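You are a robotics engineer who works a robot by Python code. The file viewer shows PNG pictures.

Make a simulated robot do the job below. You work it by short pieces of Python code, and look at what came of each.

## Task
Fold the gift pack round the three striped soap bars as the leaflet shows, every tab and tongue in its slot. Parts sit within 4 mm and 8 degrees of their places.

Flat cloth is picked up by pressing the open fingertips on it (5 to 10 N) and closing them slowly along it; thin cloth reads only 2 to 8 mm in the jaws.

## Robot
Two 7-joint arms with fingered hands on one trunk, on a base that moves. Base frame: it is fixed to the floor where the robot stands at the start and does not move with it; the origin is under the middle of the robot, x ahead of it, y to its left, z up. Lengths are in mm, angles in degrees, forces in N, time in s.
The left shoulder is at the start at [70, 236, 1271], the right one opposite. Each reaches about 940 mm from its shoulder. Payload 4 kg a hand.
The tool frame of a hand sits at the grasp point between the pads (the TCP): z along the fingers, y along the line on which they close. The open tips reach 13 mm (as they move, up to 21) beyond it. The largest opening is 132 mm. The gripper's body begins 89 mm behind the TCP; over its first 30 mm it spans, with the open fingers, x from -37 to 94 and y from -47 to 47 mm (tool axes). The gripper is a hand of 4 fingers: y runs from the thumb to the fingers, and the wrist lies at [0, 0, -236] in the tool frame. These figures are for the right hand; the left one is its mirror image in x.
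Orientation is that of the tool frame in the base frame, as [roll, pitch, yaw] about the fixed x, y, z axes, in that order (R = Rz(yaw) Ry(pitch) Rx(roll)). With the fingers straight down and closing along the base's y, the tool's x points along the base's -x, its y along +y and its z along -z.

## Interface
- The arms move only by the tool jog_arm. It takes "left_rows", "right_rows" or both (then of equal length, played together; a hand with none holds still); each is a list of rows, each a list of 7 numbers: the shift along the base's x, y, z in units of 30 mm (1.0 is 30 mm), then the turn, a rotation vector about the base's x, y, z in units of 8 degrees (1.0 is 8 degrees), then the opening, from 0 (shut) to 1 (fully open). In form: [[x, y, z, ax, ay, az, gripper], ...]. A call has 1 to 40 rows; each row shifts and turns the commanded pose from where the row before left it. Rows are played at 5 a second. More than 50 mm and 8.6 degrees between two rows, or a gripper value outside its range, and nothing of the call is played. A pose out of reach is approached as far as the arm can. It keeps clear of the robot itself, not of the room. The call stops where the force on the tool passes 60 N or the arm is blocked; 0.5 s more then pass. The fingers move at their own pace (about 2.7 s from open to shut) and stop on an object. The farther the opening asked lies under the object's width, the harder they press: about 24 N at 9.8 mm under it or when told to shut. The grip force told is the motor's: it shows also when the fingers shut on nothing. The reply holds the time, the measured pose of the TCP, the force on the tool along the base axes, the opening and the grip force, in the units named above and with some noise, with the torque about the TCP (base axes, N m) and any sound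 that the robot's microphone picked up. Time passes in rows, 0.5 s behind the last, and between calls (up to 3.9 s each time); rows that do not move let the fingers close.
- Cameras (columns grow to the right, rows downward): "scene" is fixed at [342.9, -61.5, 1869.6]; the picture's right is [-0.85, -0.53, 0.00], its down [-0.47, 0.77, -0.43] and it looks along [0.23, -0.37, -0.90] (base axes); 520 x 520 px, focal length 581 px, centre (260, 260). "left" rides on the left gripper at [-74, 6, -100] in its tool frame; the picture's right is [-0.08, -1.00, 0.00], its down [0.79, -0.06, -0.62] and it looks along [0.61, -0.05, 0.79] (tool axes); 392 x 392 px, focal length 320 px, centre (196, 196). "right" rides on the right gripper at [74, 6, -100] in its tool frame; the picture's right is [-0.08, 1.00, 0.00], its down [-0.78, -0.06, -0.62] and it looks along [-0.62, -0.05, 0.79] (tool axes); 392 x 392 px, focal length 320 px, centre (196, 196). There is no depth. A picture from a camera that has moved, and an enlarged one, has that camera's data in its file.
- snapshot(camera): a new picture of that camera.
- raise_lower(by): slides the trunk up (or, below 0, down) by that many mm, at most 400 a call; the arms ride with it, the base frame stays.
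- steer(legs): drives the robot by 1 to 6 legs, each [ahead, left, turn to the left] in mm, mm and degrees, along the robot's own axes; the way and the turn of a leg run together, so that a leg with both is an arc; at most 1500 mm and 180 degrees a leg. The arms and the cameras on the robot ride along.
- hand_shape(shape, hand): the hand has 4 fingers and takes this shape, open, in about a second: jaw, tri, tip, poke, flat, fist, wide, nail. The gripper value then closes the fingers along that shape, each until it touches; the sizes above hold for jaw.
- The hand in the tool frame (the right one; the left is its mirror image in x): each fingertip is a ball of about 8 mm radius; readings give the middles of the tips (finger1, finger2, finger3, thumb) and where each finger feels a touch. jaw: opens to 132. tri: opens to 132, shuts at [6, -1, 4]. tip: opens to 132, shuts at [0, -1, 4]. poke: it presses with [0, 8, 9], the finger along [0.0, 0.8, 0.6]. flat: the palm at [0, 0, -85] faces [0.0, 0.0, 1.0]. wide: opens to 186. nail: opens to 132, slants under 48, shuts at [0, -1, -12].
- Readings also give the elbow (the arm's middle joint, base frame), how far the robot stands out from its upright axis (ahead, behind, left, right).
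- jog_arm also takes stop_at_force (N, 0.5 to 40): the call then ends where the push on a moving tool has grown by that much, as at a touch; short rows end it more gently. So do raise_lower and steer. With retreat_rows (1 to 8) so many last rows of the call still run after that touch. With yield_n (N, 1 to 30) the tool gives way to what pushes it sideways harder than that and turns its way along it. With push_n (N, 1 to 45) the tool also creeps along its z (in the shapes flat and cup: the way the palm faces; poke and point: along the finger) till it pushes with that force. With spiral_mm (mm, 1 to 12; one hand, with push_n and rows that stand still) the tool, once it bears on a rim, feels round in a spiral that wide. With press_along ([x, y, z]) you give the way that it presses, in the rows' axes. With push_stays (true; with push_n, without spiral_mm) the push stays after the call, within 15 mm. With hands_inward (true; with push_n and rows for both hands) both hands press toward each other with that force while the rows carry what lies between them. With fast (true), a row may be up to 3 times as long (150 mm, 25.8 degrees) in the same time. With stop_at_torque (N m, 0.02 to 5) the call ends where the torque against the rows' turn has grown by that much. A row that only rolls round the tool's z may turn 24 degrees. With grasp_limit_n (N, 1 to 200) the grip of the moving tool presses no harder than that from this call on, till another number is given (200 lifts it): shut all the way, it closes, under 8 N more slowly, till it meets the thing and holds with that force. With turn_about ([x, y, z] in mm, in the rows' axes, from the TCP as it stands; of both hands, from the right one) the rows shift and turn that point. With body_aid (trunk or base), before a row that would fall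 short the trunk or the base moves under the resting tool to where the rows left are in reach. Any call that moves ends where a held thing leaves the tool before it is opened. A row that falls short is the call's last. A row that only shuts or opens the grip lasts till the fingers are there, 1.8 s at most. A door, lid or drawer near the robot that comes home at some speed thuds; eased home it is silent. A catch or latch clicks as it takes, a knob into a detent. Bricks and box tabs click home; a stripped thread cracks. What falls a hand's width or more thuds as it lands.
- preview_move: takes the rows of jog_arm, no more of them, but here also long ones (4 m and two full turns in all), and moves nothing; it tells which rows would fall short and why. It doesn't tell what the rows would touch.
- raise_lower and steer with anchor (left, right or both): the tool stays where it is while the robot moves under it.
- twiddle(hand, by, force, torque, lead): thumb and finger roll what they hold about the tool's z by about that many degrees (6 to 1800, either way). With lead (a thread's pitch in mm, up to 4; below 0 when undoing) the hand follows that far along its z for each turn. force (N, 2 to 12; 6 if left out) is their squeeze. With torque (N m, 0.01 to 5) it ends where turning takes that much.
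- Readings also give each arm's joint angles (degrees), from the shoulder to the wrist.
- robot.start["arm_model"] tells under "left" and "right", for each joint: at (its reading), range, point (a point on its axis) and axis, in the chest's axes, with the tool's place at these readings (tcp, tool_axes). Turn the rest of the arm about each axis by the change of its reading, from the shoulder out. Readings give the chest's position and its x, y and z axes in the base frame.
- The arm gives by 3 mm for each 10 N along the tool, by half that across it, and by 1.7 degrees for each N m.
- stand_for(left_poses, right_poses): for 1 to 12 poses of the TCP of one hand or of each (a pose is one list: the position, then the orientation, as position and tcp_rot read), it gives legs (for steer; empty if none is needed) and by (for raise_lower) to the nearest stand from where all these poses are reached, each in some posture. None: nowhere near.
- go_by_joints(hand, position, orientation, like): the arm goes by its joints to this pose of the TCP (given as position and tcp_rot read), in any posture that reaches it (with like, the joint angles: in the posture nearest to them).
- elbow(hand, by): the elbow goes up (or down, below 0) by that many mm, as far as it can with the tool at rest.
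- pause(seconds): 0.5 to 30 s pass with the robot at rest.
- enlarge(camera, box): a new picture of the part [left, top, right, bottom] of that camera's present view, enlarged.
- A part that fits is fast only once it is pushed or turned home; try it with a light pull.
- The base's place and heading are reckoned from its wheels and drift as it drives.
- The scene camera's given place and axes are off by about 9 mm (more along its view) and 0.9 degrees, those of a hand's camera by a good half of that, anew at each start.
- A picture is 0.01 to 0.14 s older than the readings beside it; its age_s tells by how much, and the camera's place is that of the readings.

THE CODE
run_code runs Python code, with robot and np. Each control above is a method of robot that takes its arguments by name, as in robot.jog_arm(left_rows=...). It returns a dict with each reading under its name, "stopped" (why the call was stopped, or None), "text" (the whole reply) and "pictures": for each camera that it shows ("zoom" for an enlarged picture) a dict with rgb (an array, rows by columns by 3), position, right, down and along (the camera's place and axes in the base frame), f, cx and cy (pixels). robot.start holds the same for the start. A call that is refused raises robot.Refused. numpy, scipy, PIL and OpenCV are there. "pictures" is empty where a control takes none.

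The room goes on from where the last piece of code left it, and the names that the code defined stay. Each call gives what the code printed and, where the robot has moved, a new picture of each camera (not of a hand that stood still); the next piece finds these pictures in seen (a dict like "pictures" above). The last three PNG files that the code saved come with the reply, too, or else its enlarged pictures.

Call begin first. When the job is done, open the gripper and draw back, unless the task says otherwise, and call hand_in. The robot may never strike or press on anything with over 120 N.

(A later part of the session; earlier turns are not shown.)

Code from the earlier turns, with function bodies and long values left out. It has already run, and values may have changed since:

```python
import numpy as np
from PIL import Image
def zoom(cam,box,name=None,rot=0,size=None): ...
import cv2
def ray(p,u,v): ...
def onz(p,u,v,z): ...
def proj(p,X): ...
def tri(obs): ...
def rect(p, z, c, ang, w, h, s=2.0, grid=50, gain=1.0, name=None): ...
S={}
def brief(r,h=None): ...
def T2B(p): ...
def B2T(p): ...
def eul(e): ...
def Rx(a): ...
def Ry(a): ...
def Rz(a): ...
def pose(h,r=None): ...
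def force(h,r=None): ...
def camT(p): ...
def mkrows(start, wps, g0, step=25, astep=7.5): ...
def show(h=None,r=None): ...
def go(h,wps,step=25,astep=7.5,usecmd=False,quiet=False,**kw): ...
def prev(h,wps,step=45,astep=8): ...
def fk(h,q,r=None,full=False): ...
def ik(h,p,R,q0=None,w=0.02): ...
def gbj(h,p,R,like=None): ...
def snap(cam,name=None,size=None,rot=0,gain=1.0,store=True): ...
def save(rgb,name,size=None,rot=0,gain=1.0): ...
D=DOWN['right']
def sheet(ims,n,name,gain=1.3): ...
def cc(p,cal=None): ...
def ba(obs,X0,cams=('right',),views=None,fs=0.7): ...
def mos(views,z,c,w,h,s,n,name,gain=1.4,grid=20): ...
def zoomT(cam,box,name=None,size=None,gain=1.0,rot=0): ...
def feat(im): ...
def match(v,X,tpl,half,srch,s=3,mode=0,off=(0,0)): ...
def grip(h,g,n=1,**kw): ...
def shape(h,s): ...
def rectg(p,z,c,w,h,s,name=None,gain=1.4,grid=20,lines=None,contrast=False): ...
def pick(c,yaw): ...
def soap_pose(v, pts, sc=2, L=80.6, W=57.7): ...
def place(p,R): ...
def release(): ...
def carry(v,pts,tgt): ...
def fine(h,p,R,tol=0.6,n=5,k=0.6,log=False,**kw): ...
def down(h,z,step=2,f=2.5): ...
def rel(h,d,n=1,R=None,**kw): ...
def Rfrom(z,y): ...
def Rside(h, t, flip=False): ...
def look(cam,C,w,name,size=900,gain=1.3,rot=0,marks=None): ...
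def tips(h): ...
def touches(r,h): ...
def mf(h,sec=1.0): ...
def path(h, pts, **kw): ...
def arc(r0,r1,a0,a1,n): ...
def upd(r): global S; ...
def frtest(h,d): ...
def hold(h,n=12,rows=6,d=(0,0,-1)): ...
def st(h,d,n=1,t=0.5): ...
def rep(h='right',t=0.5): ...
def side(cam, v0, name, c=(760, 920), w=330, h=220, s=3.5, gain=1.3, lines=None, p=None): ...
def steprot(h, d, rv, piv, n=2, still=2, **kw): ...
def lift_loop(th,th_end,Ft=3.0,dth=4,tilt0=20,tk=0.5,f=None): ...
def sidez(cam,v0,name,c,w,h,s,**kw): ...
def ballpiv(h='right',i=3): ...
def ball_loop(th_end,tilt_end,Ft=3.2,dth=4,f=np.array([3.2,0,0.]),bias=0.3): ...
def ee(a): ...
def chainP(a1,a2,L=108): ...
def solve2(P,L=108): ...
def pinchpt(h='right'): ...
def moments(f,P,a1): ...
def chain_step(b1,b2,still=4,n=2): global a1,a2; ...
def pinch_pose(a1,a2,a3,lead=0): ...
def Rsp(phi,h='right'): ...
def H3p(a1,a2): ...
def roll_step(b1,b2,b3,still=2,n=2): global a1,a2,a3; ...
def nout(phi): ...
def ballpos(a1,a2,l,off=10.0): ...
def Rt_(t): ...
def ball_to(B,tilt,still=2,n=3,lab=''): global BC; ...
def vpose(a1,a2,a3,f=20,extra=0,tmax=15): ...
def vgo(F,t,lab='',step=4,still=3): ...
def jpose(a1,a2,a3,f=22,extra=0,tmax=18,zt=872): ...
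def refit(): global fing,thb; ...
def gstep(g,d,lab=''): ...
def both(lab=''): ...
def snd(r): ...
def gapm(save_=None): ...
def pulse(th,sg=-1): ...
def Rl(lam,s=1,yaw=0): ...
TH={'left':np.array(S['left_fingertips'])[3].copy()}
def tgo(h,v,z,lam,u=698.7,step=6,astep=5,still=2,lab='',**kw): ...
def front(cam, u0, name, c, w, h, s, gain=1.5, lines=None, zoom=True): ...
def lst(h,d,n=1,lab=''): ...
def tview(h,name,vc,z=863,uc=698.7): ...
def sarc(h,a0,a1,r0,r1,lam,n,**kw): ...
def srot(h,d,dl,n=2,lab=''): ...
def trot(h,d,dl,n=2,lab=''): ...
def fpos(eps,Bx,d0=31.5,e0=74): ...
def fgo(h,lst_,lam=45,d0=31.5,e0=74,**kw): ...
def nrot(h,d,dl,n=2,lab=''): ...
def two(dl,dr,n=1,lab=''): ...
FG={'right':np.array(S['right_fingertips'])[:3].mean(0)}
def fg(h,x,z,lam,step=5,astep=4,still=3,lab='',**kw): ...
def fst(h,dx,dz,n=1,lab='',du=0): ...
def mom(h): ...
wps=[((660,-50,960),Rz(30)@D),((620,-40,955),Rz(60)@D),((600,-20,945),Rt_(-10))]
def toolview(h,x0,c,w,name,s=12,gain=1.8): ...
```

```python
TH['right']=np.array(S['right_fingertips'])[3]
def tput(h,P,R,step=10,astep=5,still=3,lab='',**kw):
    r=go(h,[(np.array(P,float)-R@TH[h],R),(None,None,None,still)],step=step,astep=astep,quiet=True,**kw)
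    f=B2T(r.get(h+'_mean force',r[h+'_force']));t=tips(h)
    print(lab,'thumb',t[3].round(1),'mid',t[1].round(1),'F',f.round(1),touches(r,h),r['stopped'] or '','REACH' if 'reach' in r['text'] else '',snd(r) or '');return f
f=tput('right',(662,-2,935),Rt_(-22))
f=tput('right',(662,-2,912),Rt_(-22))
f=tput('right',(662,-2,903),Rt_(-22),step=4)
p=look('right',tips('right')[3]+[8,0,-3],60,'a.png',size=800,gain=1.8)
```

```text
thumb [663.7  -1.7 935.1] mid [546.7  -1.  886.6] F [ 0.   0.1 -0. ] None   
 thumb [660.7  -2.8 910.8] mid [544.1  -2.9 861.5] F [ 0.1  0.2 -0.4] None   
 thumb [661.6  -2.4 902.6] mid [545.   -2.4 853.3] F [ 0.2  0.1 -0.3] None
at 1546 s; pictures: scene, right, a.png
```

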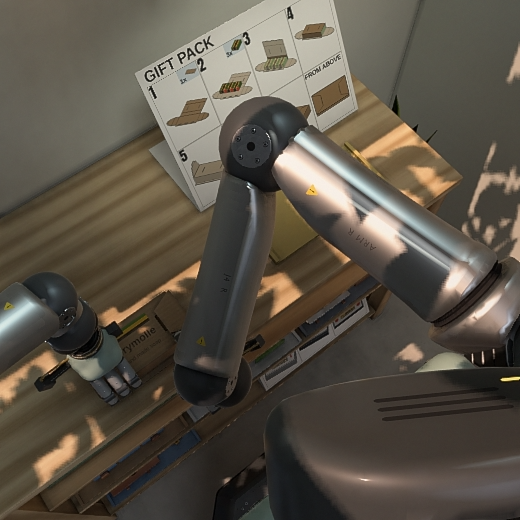

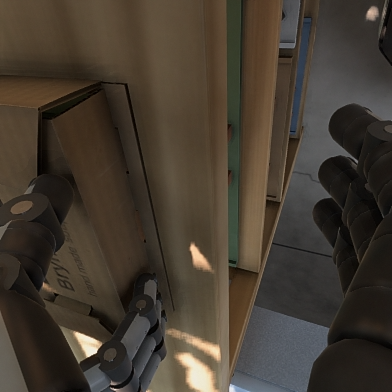

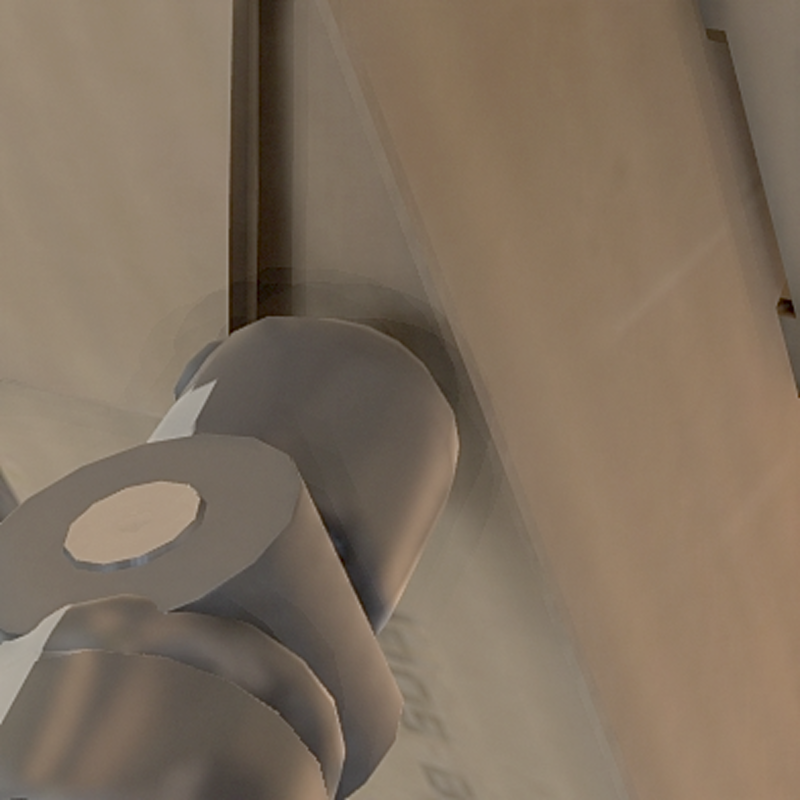

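```python
for i in range(5):
    f=lst('right',(0.5,0,-1.2))
    if touches(S,'right') and f[2]>0.5: break
for i in range(7):
    f=lst('right',(1.5,0,0))
    if f[0]<-1.5: break
p=look('right',tips('right')[3]+[8,0,-3],60,'a.png',size=800,gain=1.8)
```

```text
thumb [662.3  -1.7 900.6] mid [545.7  -1.6 851.3] F [0.1 0.3 0.3] None 
 thumb [6.638e+02 1.000e-01 9.006e+02] mid [5.472e+02 1.000e-01 8.513e+02] F [-0.  -0.1  0.1] None 
 thumb [ 6.635e+02 -8.000e-01  9.014e+02] mid [546.9  -0.9 852.1] F [-0.3  0.2 -0.1] [None, None, None, [673.2, -6.2, 895.6]] 
 thumb [665.   -2.  899.1] mid [548.4  -1.9 849.8] F [-0.4  0.2  0.2] [None, None, None, [669.8, -5.0, 891.7]] 
 thumb [663.3  -1.7 898.9] mid [548.4  -2.1 848.5] F [-0.9  1.   1.6] [None, None, None, [667.6, -2.8, 892.1]] 
 thumb [664.1  -1.7 897.5] mid [549.1  -2.6 848.8] F [-2.3  1.1  2.4] [None, None, None, [669.4, -4.7, 891.1]]
at 1553 s; pictures: scene, right, a.png
```

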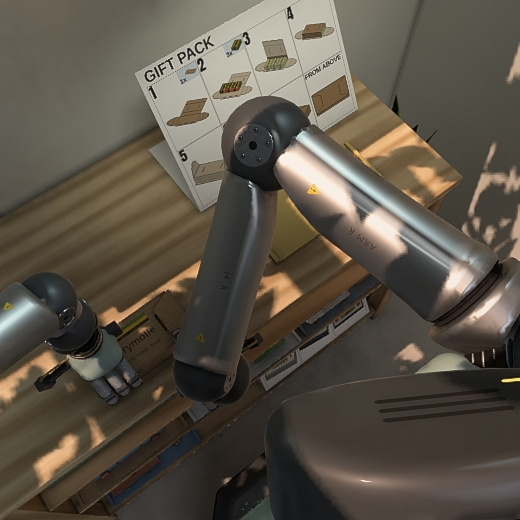

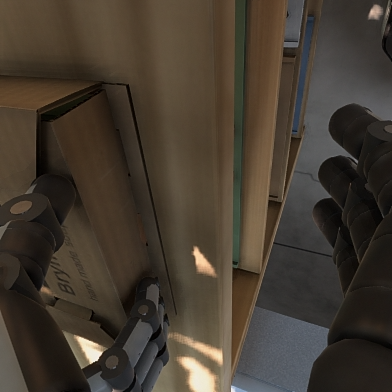

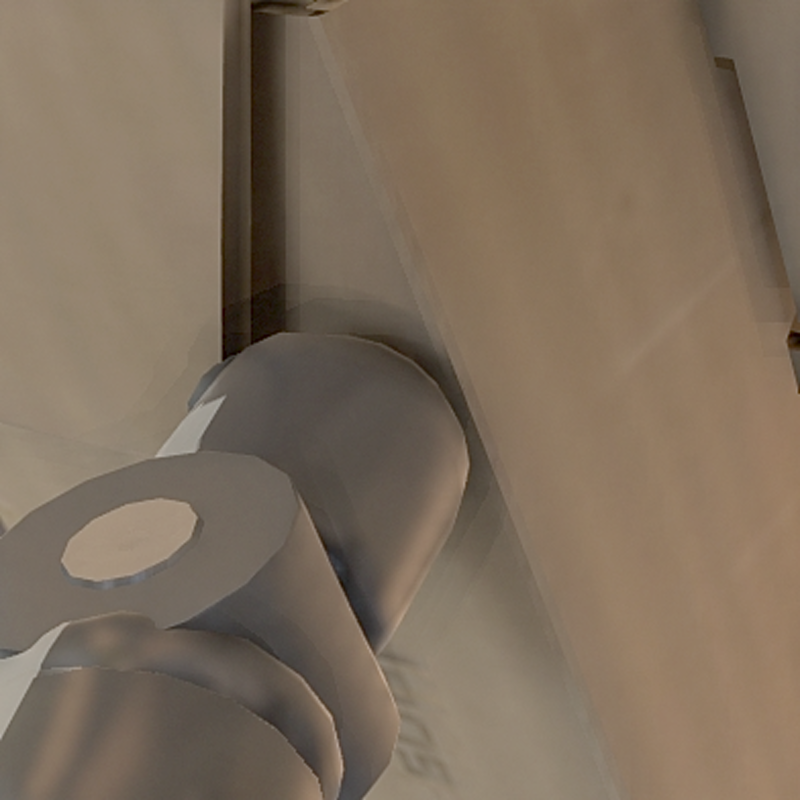

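```python
for i in range(8):
    f=lst('right',(0.3,-0.2,1.0))
    if f[2]<-5.5 or np.linalg.norm(f)>8: break
p=look('right',tips('right')[3]+[8,0,-3],80,'a.png',size=800,gain=1.8)
```

```text
thumb [664.6  -2.  898.1] mid [549.   -2.7 849.5] F [-1.8  0.6  0.4] [None, None, None, [670.1, -5.9, 892.0]] 
 thumb [665.3  -2.3 898.4] mid [548.8  -2.6 849.6] F [-2.8  0.5  0.7] [None, None, None, [671.0, -5.6, 892.0]] 
 thumb [666.4  -2.1 899.7] mid [551.1  -2.6 850.7] F [-2.1  0.8 -0.9] [None, None, None, [675.9, -7.4, 893.3]] 
 thumb [665.9  -1.1 902.7] mid [550.6  -1.6 852.9] F [-2.7  1.2 -0.7] [None, None, None, [675.9, -7.2, 894.9]] 
 thumb [666.2  -1.2 902.9] mid [550.9  -1.9 853.1] F [-2.5  1.5 -1.3] [None, None, None, [676.1, -6.4, 895.7]] 
 thumb [667.8  -2.9 903.1] mid [551.4  -3.  854. ] F [-0.1  0.1 -0. ] None 
 thumb [668.3  -3.  903.4] mid [551.9  -3.1 854.3] F [-0.2  0.   0.1] None 
 thumb [668.6  -1.9 906.1] mid [552.2  -2.  857. ] F [0.2 0.2 0.1] None
at 1562 s; pictures: scene, right, a.png
```

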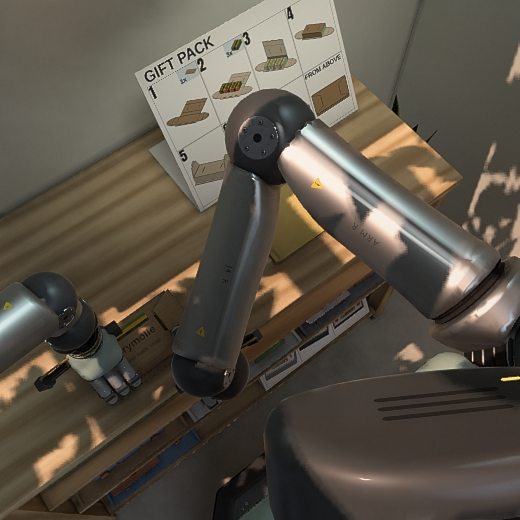

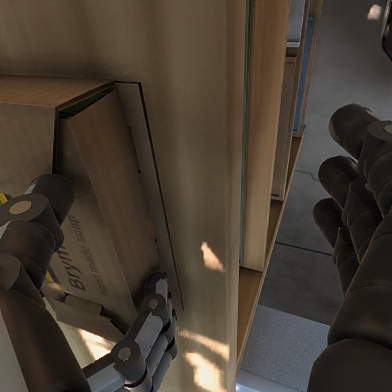

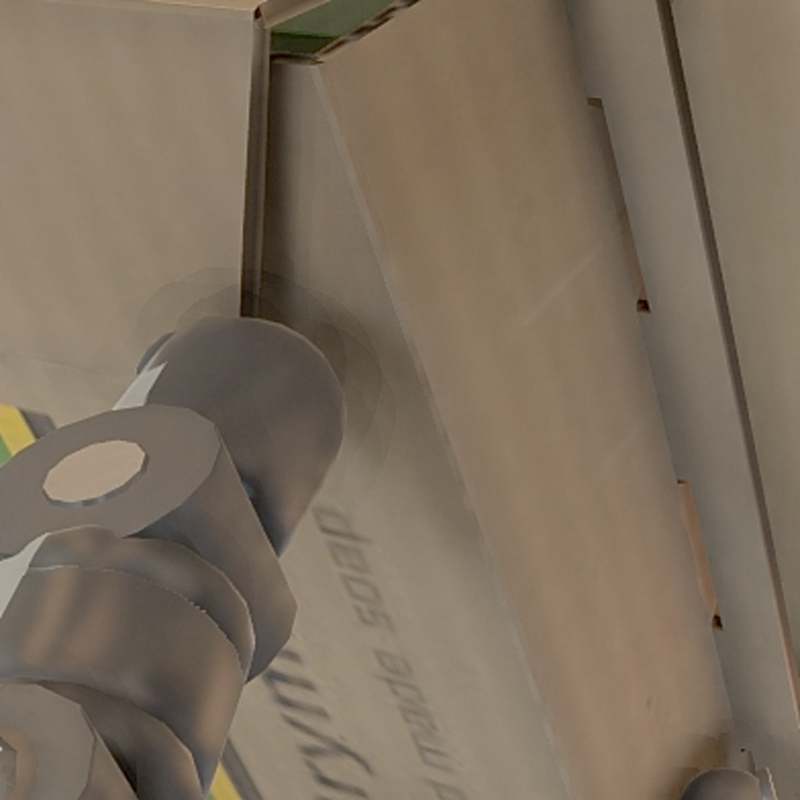

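```python
r=grip('left',0.5,2,grasp_limit_n=18)
Rn=Rz(-12)@Rt_(-28)
f=tput('right',(662,4,912),Rt_(-22),step=5)
f=tput('right',(662,5,908),Rn,step=5,astep=3)
f=tput('right',(662.5,5,902),Rn,step=3)
for i in range(5):
    f=lst('right',(0,0,-1.0))
    if touches(S,'right') and f[2]>0.4: break
print(S['left_gripper_force'],tips('left').round(1))
p=look('right',tips('right')[3]+[8,0,-3],70,'a.png',size=800,gain=1.8)
```

```text
thumb [662.5   3.3 912.7] mid [546.2   3.2 863.6] F [ 0.  -0.1 -0.1] None   
 thumb [659.1   7.1 907.9] mid [550.7  30.  847.2] F [0.2 0.3 0.1] None   
 thumb [662.6   3.5 901.7] mid [554.3  26.3 840.9] F [-0.3 -0.1 -0.2] None   
 thumb [662.6   4.3 901.5] mid [554.2  27.1 840.7] F [ 0.2 -0.5  0.3] None 
 thumb [662.4   4.  900.7] mid [554.1  26.8 839.9] F [ 0.2 -0.   0.2] None 
 thumb [664.4   2.8 898.3] mid [556.   25.7 837.6] F [-0.2  0.4  0.6] [None, None, None, [664.5, 3.2, 889.9]] 
18.3 [[651.6 145.6 869.5]
 [650.9 122.6 869.7]
 [651.8  98.7 869.7]
 [758.4 121.7 870.3]]
at 1570 s; pictures: scene, right, a.png
```

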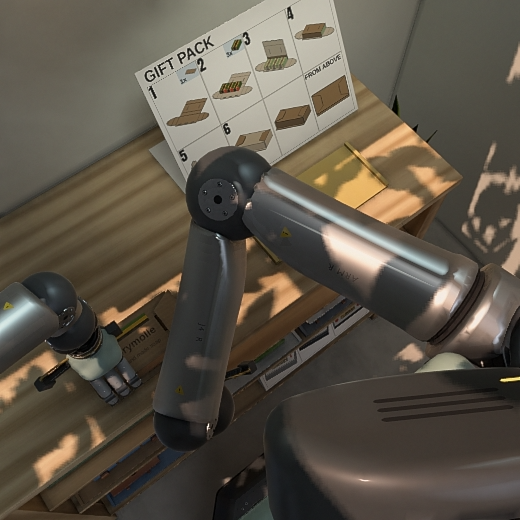

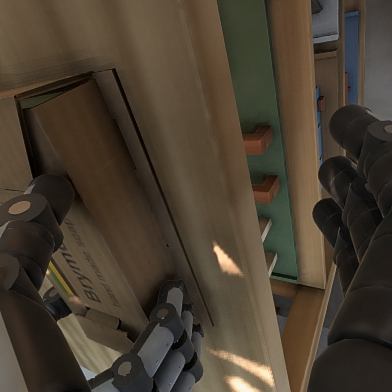

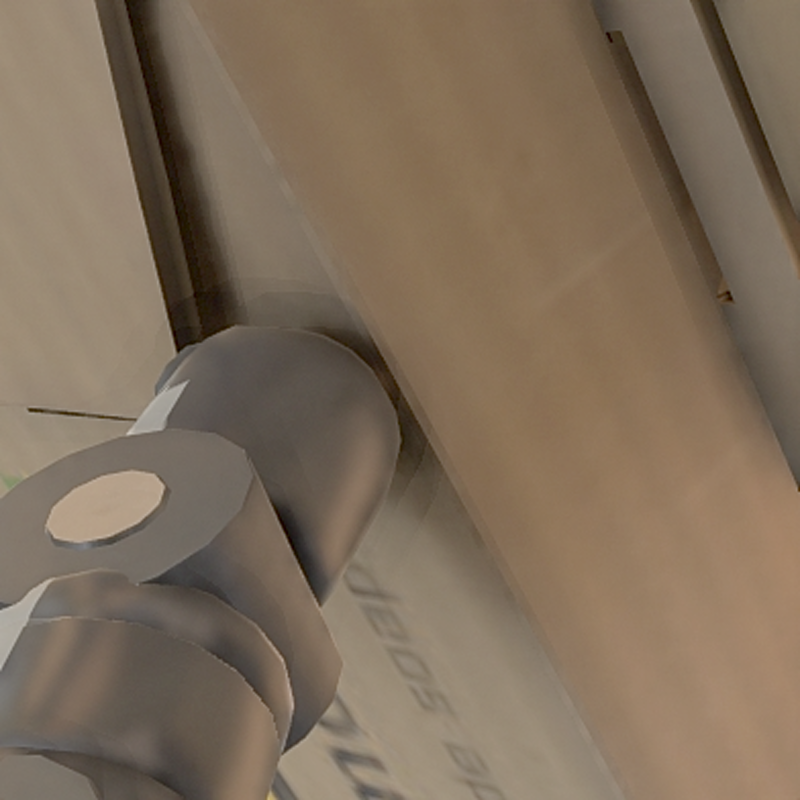

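```python
for i in range(10):
    f=lst('right',(1.3,-0.5,0.1))
    if f[0]<-4: break
p=look('right',tips('right')[3]+[8,0,-3],70,'a.png',size=800,gain=1.8)
```

```text
thumb [664.5   2.4 898.5] mid [556.2  25.3 837.5] F [-1.   0.6  1. ] [None, None, None, [664.4, 3.2, 889.8]] 
 thumb [664.7   1.8 898.8] mid [557.8  24.9 838.4] F [-0.3 -0.1  0.2] [None, None, None, [665.4, 2.3, 889.1]] 
 thumb [666.1   3.  899. ] mid [558.9  25.1 839. ] F [-1.   0.1  0.2] [None, None, None, [672.3, -2.7, 893.8]] 
 thumb [668.    2.7 899.3] mid [561.1  24.8 838.9] F [-3.2  0.7  1.7] [None, None, None, [675.0, -3.4, 893.4]] 
 thumb [667.7   1.4 898. ] mid [560.5  24.4 837.2] F [-4.   0.5  0.9] [None, None, None, [675.4, -5.2, 892.4]] 
 thumb [669.9   2.5 899. ] mid [561.9  25.  837.5] F [-5.1  0.8  1.8] [None, None, None, [678.1, -4.1, 893.2]]
at 1577 s; pictures: scene, right, a.png
```

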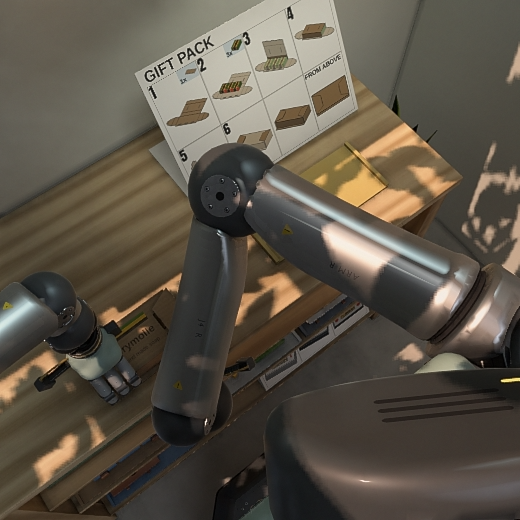

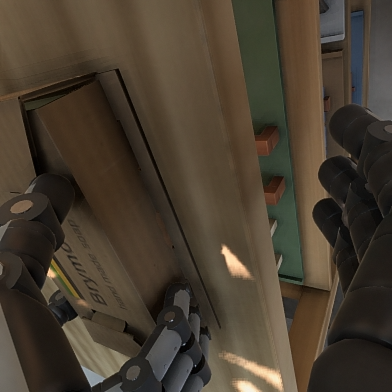

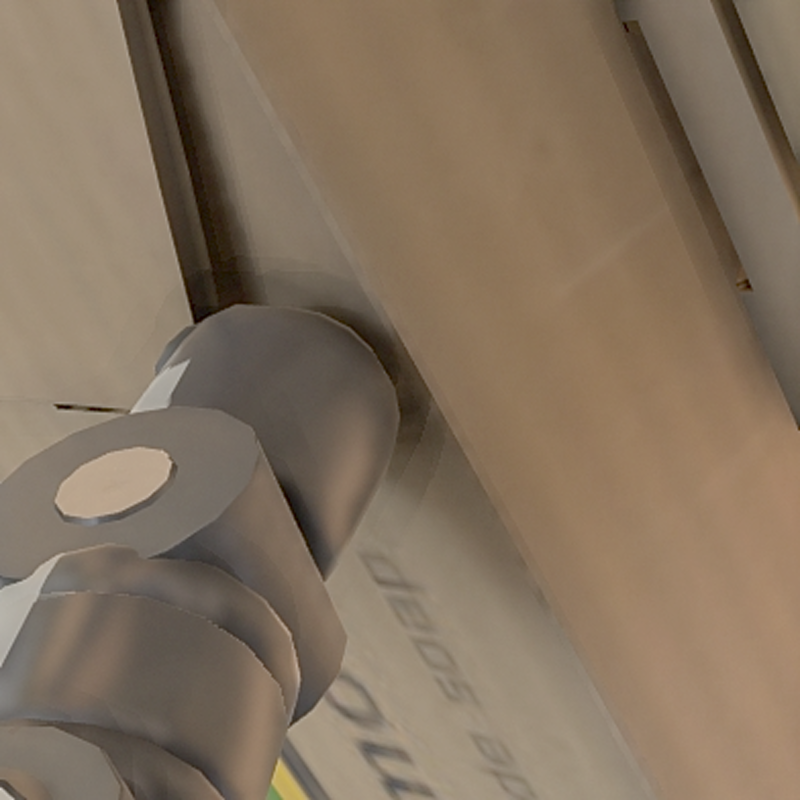

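```python
for i in range(9):
    f=lst('right',(0.15,-0.3,0.8))
    if f[2]<-5.5 or np.linalg.norm(f)>9 or np.linalg.norm(f)<0.8: break
p=look('right',tips('right')[3]+[8,0,-3],90,'a.png',size=800,gain=1.8)
```

```text
thumb [671.1   2.4 899.9] mid [564.3  24.4 838.8] F [-3.6  1.1  0. ] [None, None, None, [679.6, -4.5, 894.6]] 
 thumb [672.3   2.2 900.8] mid [564.   24.4 838.7] F [-4.3  1.1 -0.3] [None, None, None, [679.1, -4.4, 893.4]] 
 thumb [670.5   1.4 900.6] mid [561.7  23.4 840.2] F [-4.2  1.6 -1.1] [None, None, None, [678.5, -6.6, 895.3]] 
 thumb [669.4   1.9 900.9] mid [562.   23.9 840.2] F [-3.5  2.1 -1.7] [None, None, None, [679.3, -6.5, 895.6]] 
 thumb [6.754e+02 3.000e-01 9.077e+02] mid [564.1  23.  842.6] F [-1.9  0.9 -0.8] None 
 thumb [672.   -1.1 902.4] mid [564.2  21.8 842.2] F [0.2 0.2 1.5] [None, None, None, [675.8, -1.4, 895.8]] 
 thumb [671.2  -2.2 903.1] mid [564.3  19.9 842.9] F [-0.3  0.3  0.5] [None, None, None, [676.2, -4.4, 896.5]]
at 1585 s; pictures: scene, right, a.png
```

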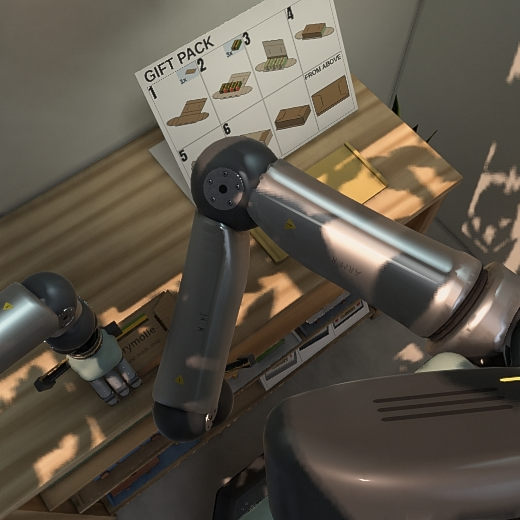

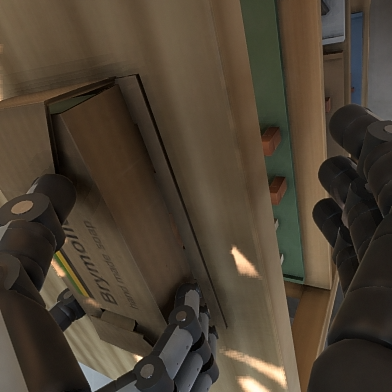

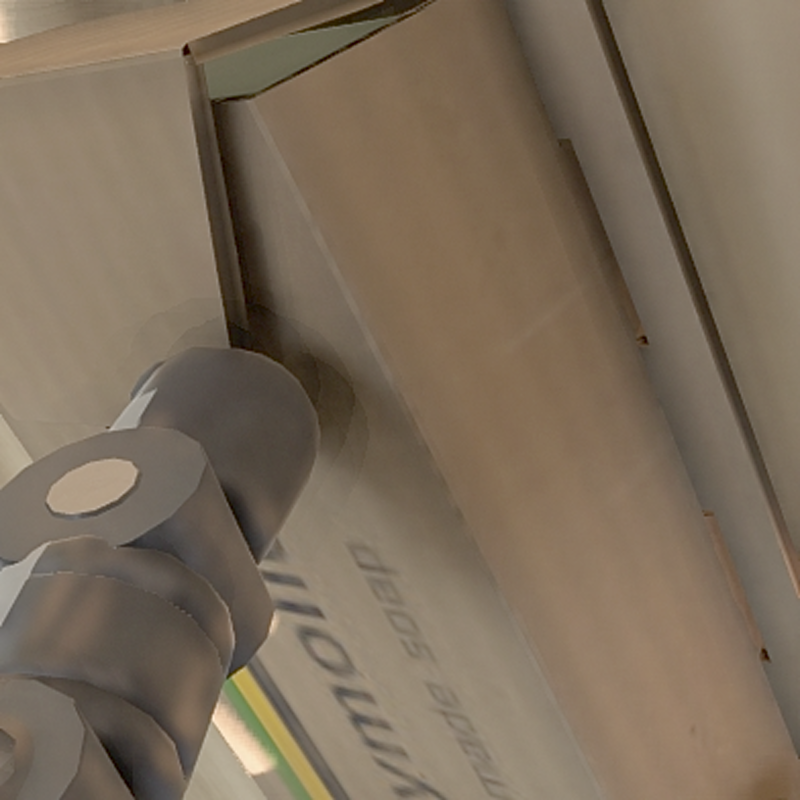

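```python
f=lst('right',(0,0,5))
r=grip('left',0.5,1,grasp_limit_n=10)
f=tput('right',(686,0,912),Rn,step=4)
ims=[];log=[]
def shot(lab):
    r=upd(robot.pause(seconds=2.0));f=B2T(r['right_mean force'])
    p=look('right',(668,-22,890),60,'tmp.png',size=520,gain=1.9)
    im=np.array(Image.open('tmp.png'));cv2.putText(im,'%s F %.1f %.1f %.1f'%(lab,*f),(8,500),0,0.7,(255,255,0),2);ims.append(im);log.append((f,p))
    print(lab,f.round(2),tips('right')[3].round(1),touches(r,'right'))
    return f
f=tput('right',(686,0,906),Rn,step=3)
shot('0')
for i in range(9):
    rel('right',(0,0,-0.9));f=shot(str(i+1))
    if f[2]>5: break
n=len(ims);ims2=ims[:1]+ims[-5:]
Image.fromarray(np.vstack([np.hstack(ims2[:3]),np.hstack(ims2[3:6])])).save('a.png')
```

```text
thumb [672.5  -1.3 909.7] mid [564.6  22.  849.1] F [-0.3  0.1  0.3] None 
 thumb [6.854e+02 7.000e-01 9.113e+02] mid [577.5  23.8 850.5] F [ 0.1 -0.  -0.1] None   
 thumb [ 6.839e+02 -7.000e-01  9.054e+02] mid [575.8  23.2 845.3] F [0.2 0.1 1.6] [None, None, None, [684.3, 0.3, 897.4]]   
0 [0.29 0.3  1.48] [ 6.840e+02 -9.000e-01  9.056e+02] [None, None, None, [683.7, 0.2, 897.9]]
1 [-0.02  0.83  2.3 ] [ 6.859e+02 -9.000e-01  9.045e+02] [None, None, None, [686.1, 0.2, 895.9]]
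2 [0.57 0.73 2.09] [684.6   1.2 905. ] [None, None, None, [686.2, 0.7, 895.2]]
3 [0.25 1.2  2.68] [6.858e+02 8.000e-01 9.041e+02] [None, None, None, [685.8, 0.8, 896.8]]
4 [0.34 1.58 2.96] [686.7   1.2 901.1] [None, None, None, [686.1, 0.8, 893.7]]
5 [0.42 2.08 4.04] [686.6   1.1 900.6] [None, None, None, [685.1, 1.1, 894.4]]
6 [0.27 1.94 3.85] [6.855e+02 2.000e-01 9.014e+02] [None, None, None, [684.4, 0.1, 894.5]]
7 [0.26 1.99 4.62] [686.5  -1.2 901.3] [None, None, None, [685.4, -0.8, 894.6]]
8 [-0.37  2.14  5.81] [ 6.865e+02 -3.000e-01  9.013e+02] [None, None, None, [686.0, -0.7, 894.3]]
at 1613 s; pictures: scene, right, tmp.png, a.png
```

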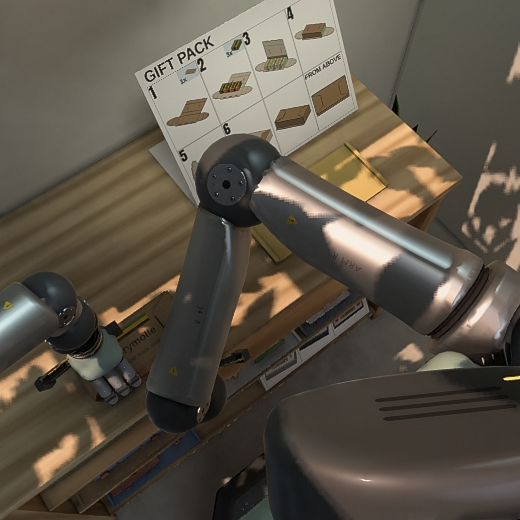

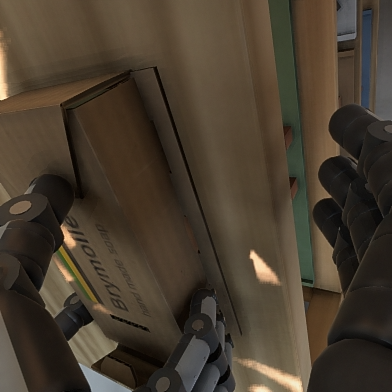

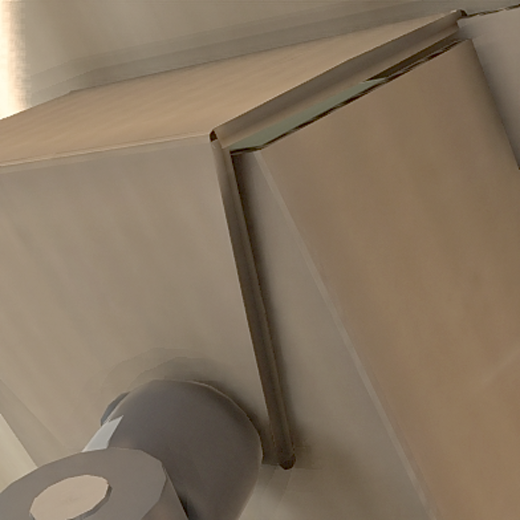

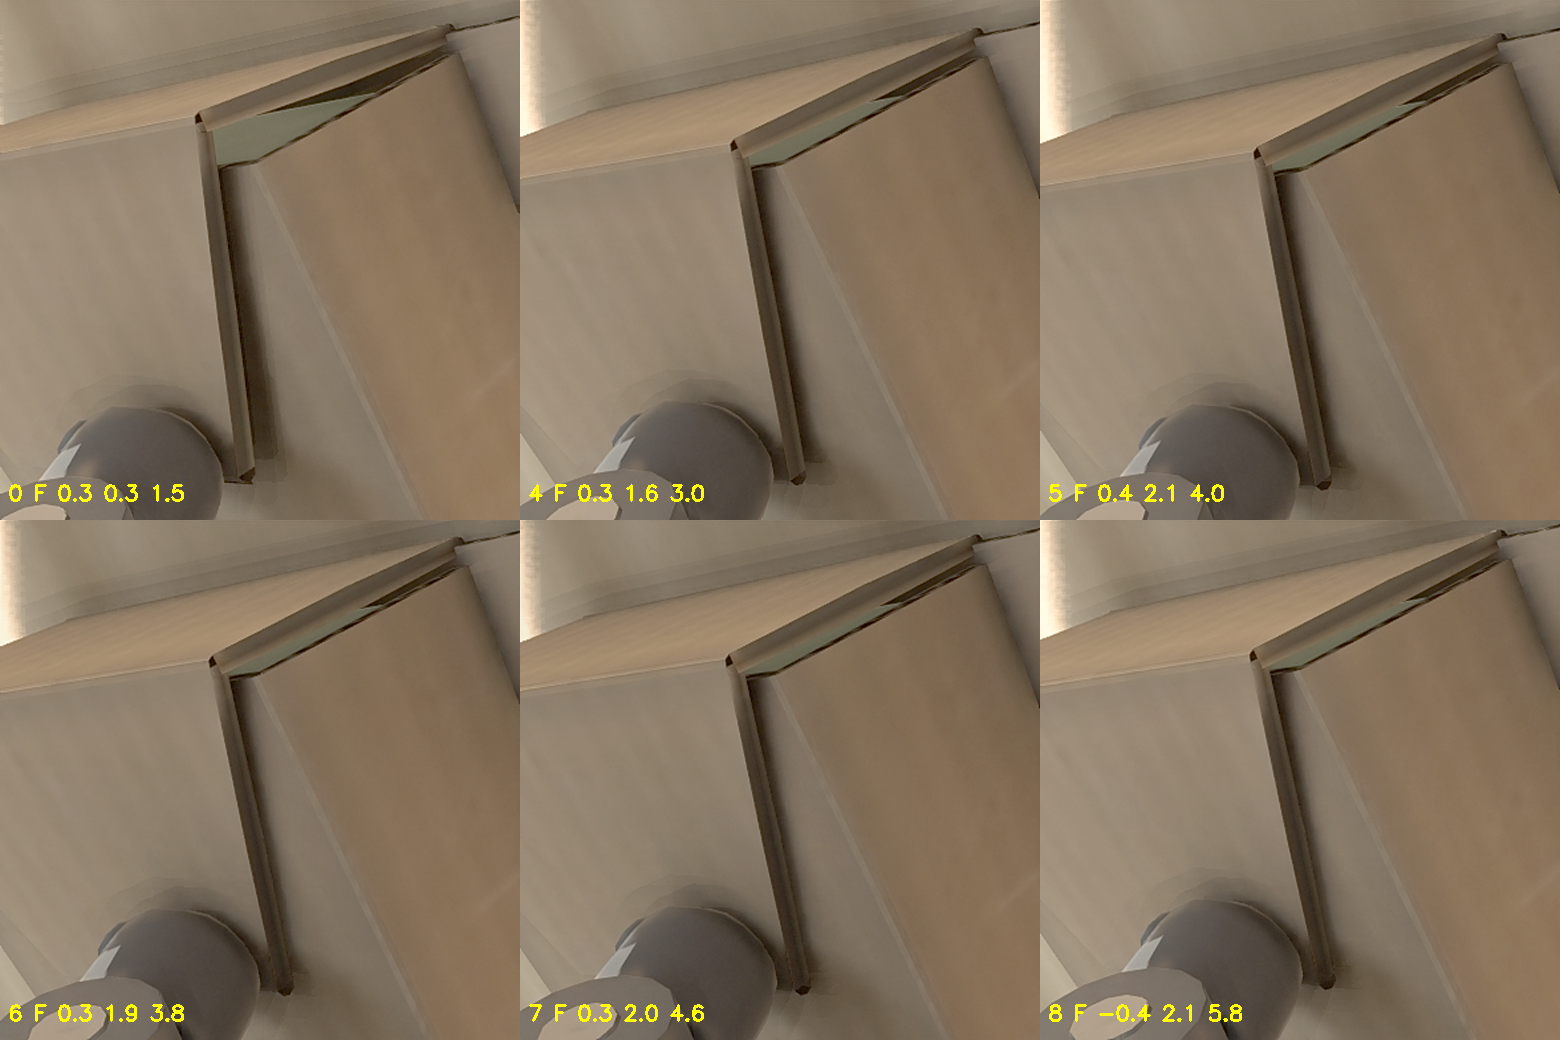

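```python
f=lst('right',(0,0,25),n=3)
r=go('right',[((640,5,965),Rt_(-30)),(None,None,0.5,1),(None,None,None,6)],step=15,astep=5,quiet=True)
r=upd(robot.pause(seconds=1.0))
ft=np.array(S['right_fingertips']);print(ft);TH['right']=ft[3];FG['right']=ft[:3].mean(0)
def fput(h,P,R,step=10,astep=5,still=3,lab='',**kw):
    r=go(h,[(np.array(P,float)-R@FG[h],R),(None,None,None,still)],step=step,astep=astep,quiet=True,**kw)
    f=B2T(r.get(h+'_mean force',r[h+'_force']));t=tips(h)
    print(lab,'fing',t[:3].round(1).tolist(),'thumb',t[3].round(0),'F',f.round(1),touches(r,h),r['stopped'] or '','REACH' if 'reach' in r['text'] else '',snd(r) or '');return f
f=fput('right',(655,26,925),Rt_(-40))
f=fput('right',(660,26,908),Rt_(-40),step=5)
p=look('right',tips('right')[0]+[5,0,-3],80,'a.png',size=800,gain=1.8)
toolview('right',31,(45,-8),70,'b.png')
```

```text
thumb [6.872e+02 2.000e-01 9.250e+02] mid [577.9  22.8 864.6] F [-0.1  0.1 -0.1] None 
[[ 23.5  41.3   5.1]
 [ -0.3  41.7   4.9]
 [-22.9  40.8   5. ]
 [ -0.5 -43.3   3.6]]
 fing [[657.6, 0.5, 925.9], [657.1, 24.3, 925.8], [658.1, 46.8, 925.4]] thumb [721.  25. 981.] F [0.2 0.3 0.2] None   
 fing [[658.6, 4.4, 908.2], [658.1, 28.2, 908.1], [659.1, 50.7, 907.7]] thumb [722.  29. 964.] F [ 0.4 -0.1  0.3] None
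at 1623 s; pictures: scene, right, a.png, b.png
```

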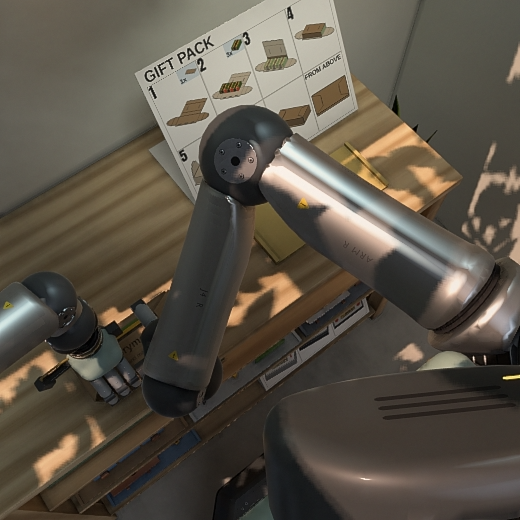

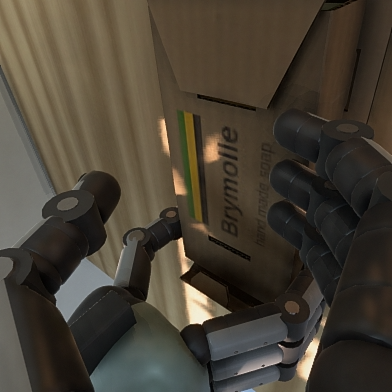

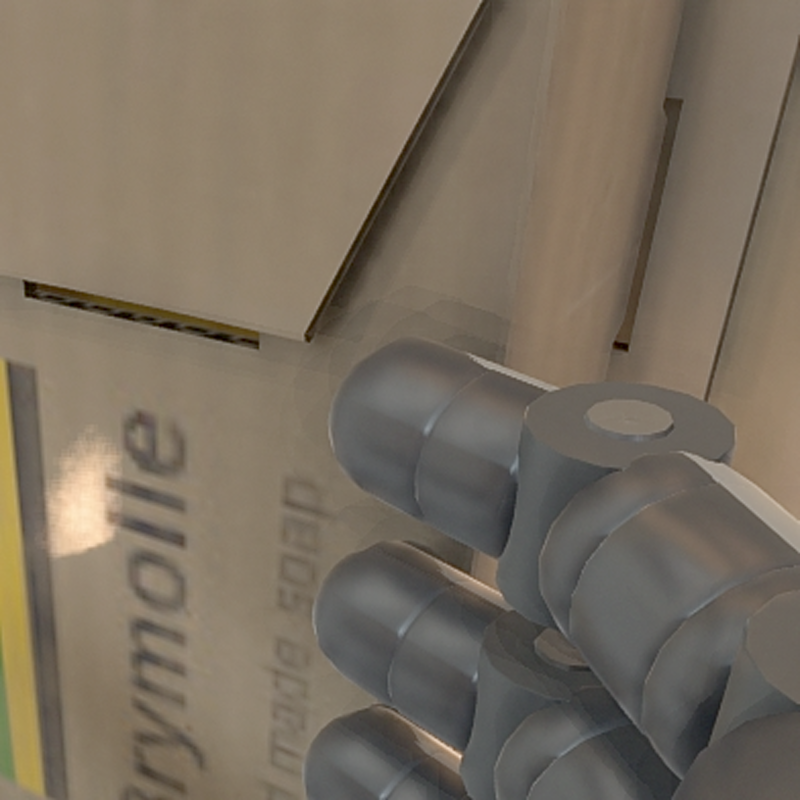

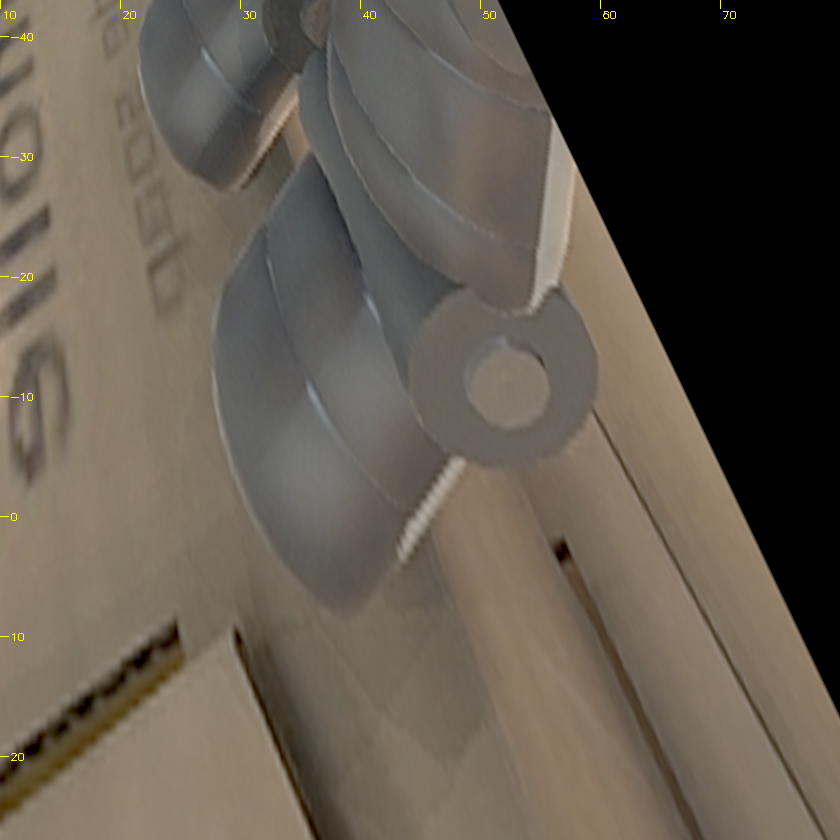

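```python
f=fput('right',(662,26,910),Rt_(-52),step=5,astep=3)
f=fput('right',(664,26,904),Rt_(-52),step=3)
def fl(h,d,n=1,lab=''):
    r=rel(h,d,n);s1=snd(r);r=upd(robot.pause(seconds=0.6));t=tips(h);f=B2T(r[h+'_mean force'])
    print(lab,'f1',t[0].round(1).tolist(),'F',f.round(1),touches(r,h),s1+snd(r) or '');return f
for i in range(6):
    f=fl('right',(0,0,-1.0))
    if touches(S,'right') and f[2]>0.4: break
p=look('right',tips('right')[0]+[5,0,-3],70,'a.png',size=800,gain=1.8)
```

```text
fing [[661.4, 1.6, 908.4], [661.0, 25.4, 908.2], [662.2, 47.9, 908.0]] thumb [715.  26. 974.] F [ 0.1 -0.2 -0.2] None   
 fing [[662.4, 1.7, 907.5], [662.0, 25.5, 907.3], [663.2, 48.0, 907.1]] thumb [716.  26. 973.] F [-0.3 -0.1  0.2] None   
 f1 [663.7, 4.1, 907.7] F [0.3 0.2 0.1] None 
 f1 [660.7, 2.6, 906.7] F [ 0.3 -0.1 -0.2] None 
 f1 [663.1, 2.3, 906.2] F [-0.1 -0.  -0.2] None 
 f1 [663.1, 2.3, 906.2] F [-0.1  0.1 -0.2] None 
 f1 [663.0, 3.1, 905.6] F [ 0.2 -0.1  0. ] None 
 f1 [663.1, 3.0, 905.7] F [-0.3  0.1 -0.1] None
at 1633 s; pictures: scene, right, a.png
```

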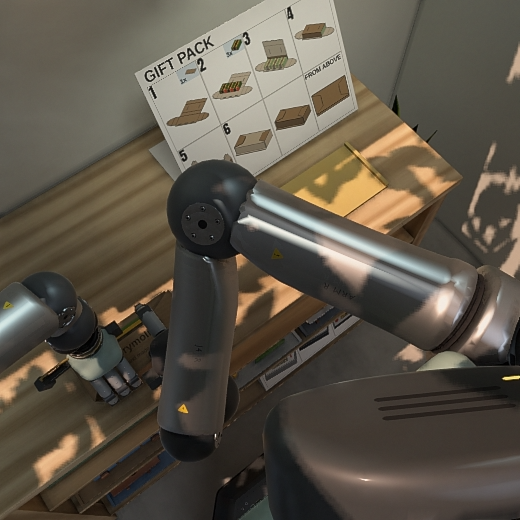

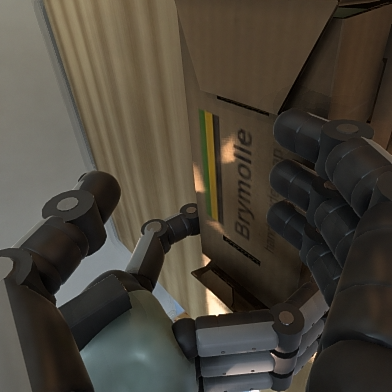

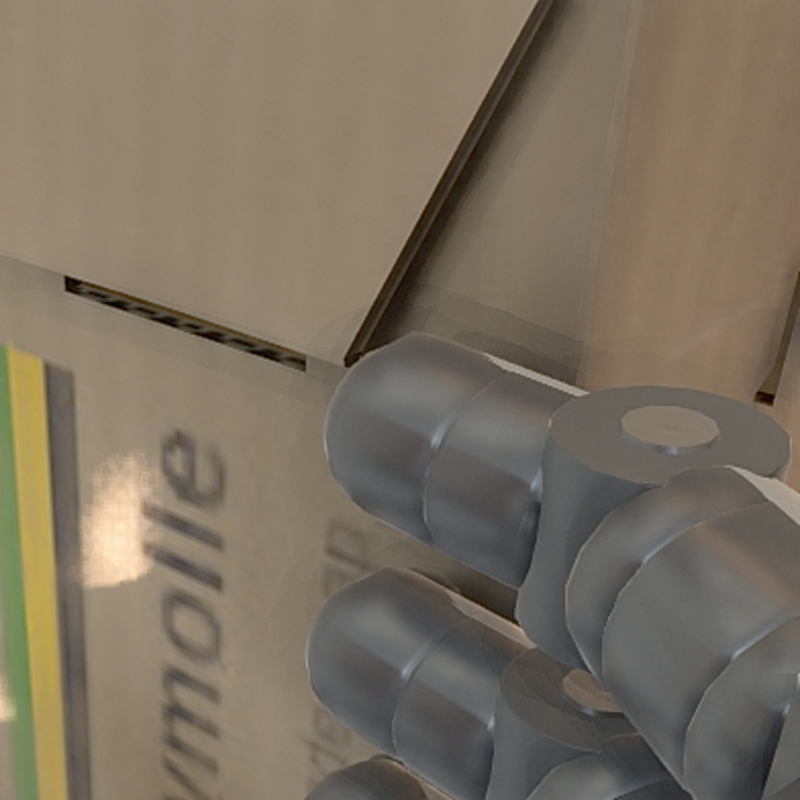

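```python
for i in range(7):
    f=fl('right',(0,0,-2.0))
    if touches(S,'right') and f[2]>0.4: break
print(S['right_joint angles'])
p=look('right',tips('right')[0]+[5,0,-3],70,'a.png',size=800,gain=1.8)
```

```text
f1 [662.3, 2.6, 903.1] F [-0.2 -0.1 -0.2] None 
 f1 [662.3, 1.8, 899.7] F [ 0.4 -0.   0.3] None 
 f1 [662.3, 1.8, 899.8] F [ 0.1 -0.  -0.5] None 
 f1 [662.9, 2.4, 898.8] F [0.3 0.  0.8] [None, None, [663.7, 48.5, 890.2], None] 
[102.2, -24.1, -132.9, 114.6, -83.6, -41.5, 59.6]
at 1637 s; pictures: scene, right, a.png
```

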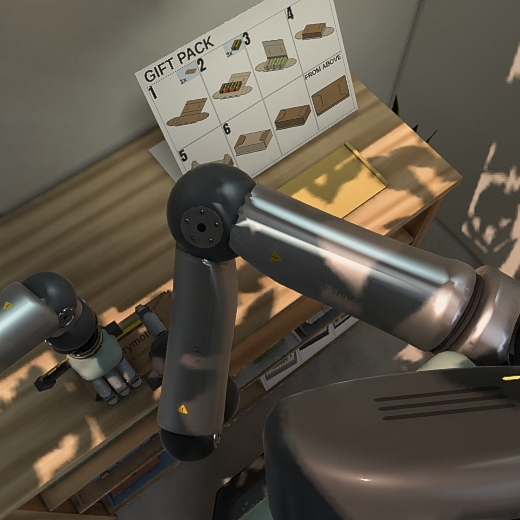

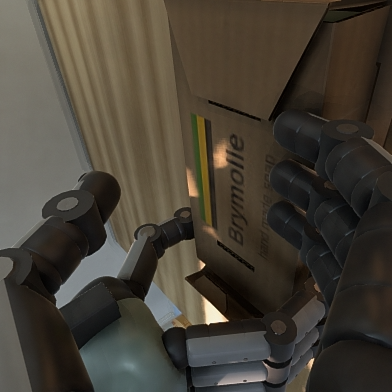

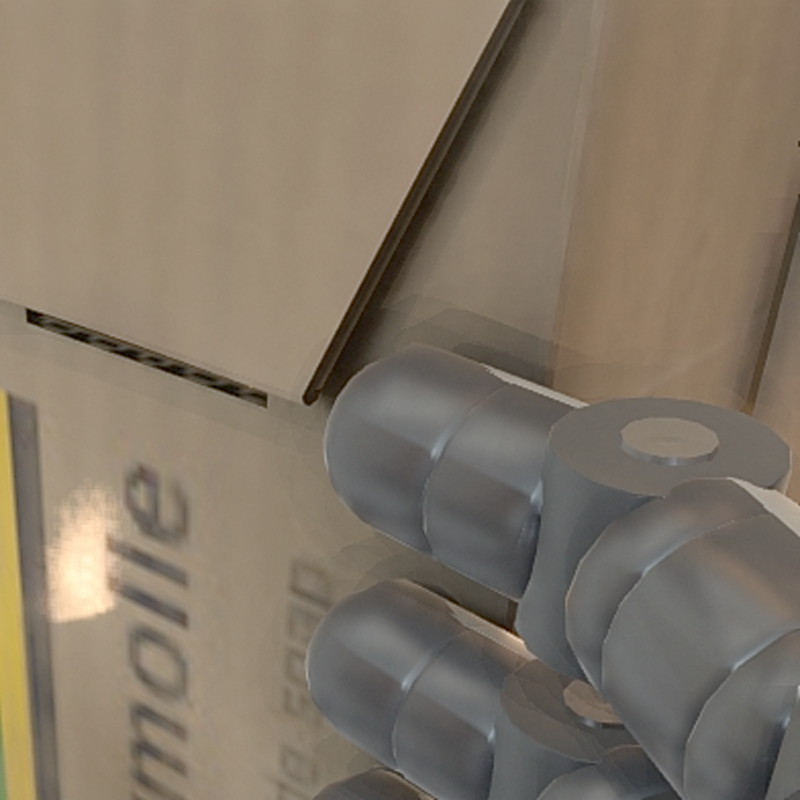

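```python
for i in range(8):
    f=fl('right',(1.8,0,0))
    tc=touches(S,'right')
    if f[0]<-1.5: break
p=look('right',tips('right')[0]+[5,0,-3],70,'a.png',size=800,gain=1.8)
```

```text
f1 [664.6, 2.1, 898.7] F [-0.1 -0.5  0.2] None 
 f1 [667.5, 2.3, 898.9] F [-0.2 -0.3  0.4] [None, None, [667.4, 49.7, 891.7], None] 
 f1 [669.3, 3.3, 898.8] F [-0.2 -0.   0.3] None 
 f1 [670.6, 2.3, 898.0] F [-0.5  1.1  1.8] [[675.3, 1.0, 894.1], [670.9, 25.5, 890.3], [670.5, 48.9, 890.7], None] 
 f1 [670.5, 3.4, 897.3] F [-1.7 -0.1  1.1] [[675.4, 0.2, 895.4], None, None, None]
at 1642 s; pictures: scene, right, a.png
```

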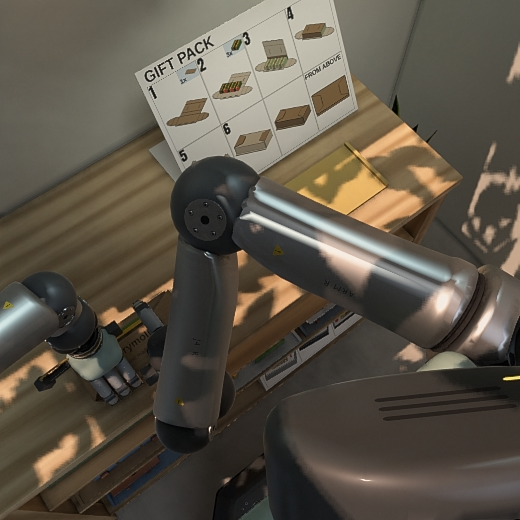

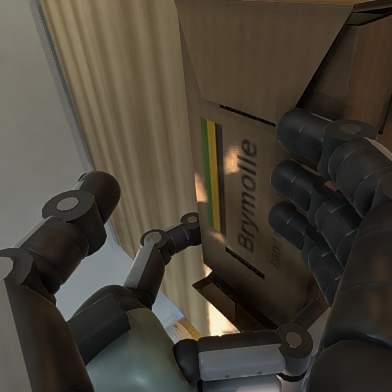

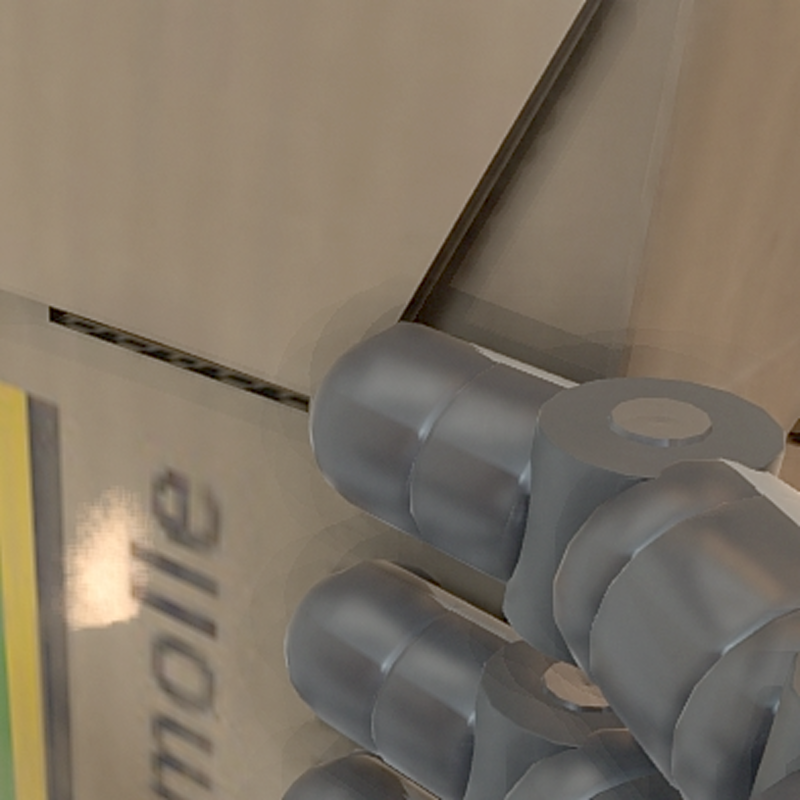

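```python
for i in range(8):
    f=fl('right',(0.3,-0.2,1.3))
    if f[2]<-6.5 or np.linalg.norm(f)>8 or (i>2 and np.linalg.norm(f)<0.6): break
p=look('right',tips('right')[0]+[5,-10,-3],90,'a.png',size=800,gain=1.8)
```

```text
f1 [671.7, 3.3, 899.2] F [-2.3  0.5  0.2] [[678.8, 1.5, 896.6], None, None, None] 
 f1 [671.6, 3.2, 900.1] F [-1.1  0.2 -1.3] [[678.1, -0.9, 895.4], None, None, None] 
 f1 [674.3, 2.9, 901.4] F [-1.2  0.9 -2.6] [[680.4, -0.9, 896.2], None, None, None] 
 f1 [673.8, 1.8, 902.9] F [ 0.  -0.2 -0. ] None
at 1647 s; pictures: scene, right, a.png
```

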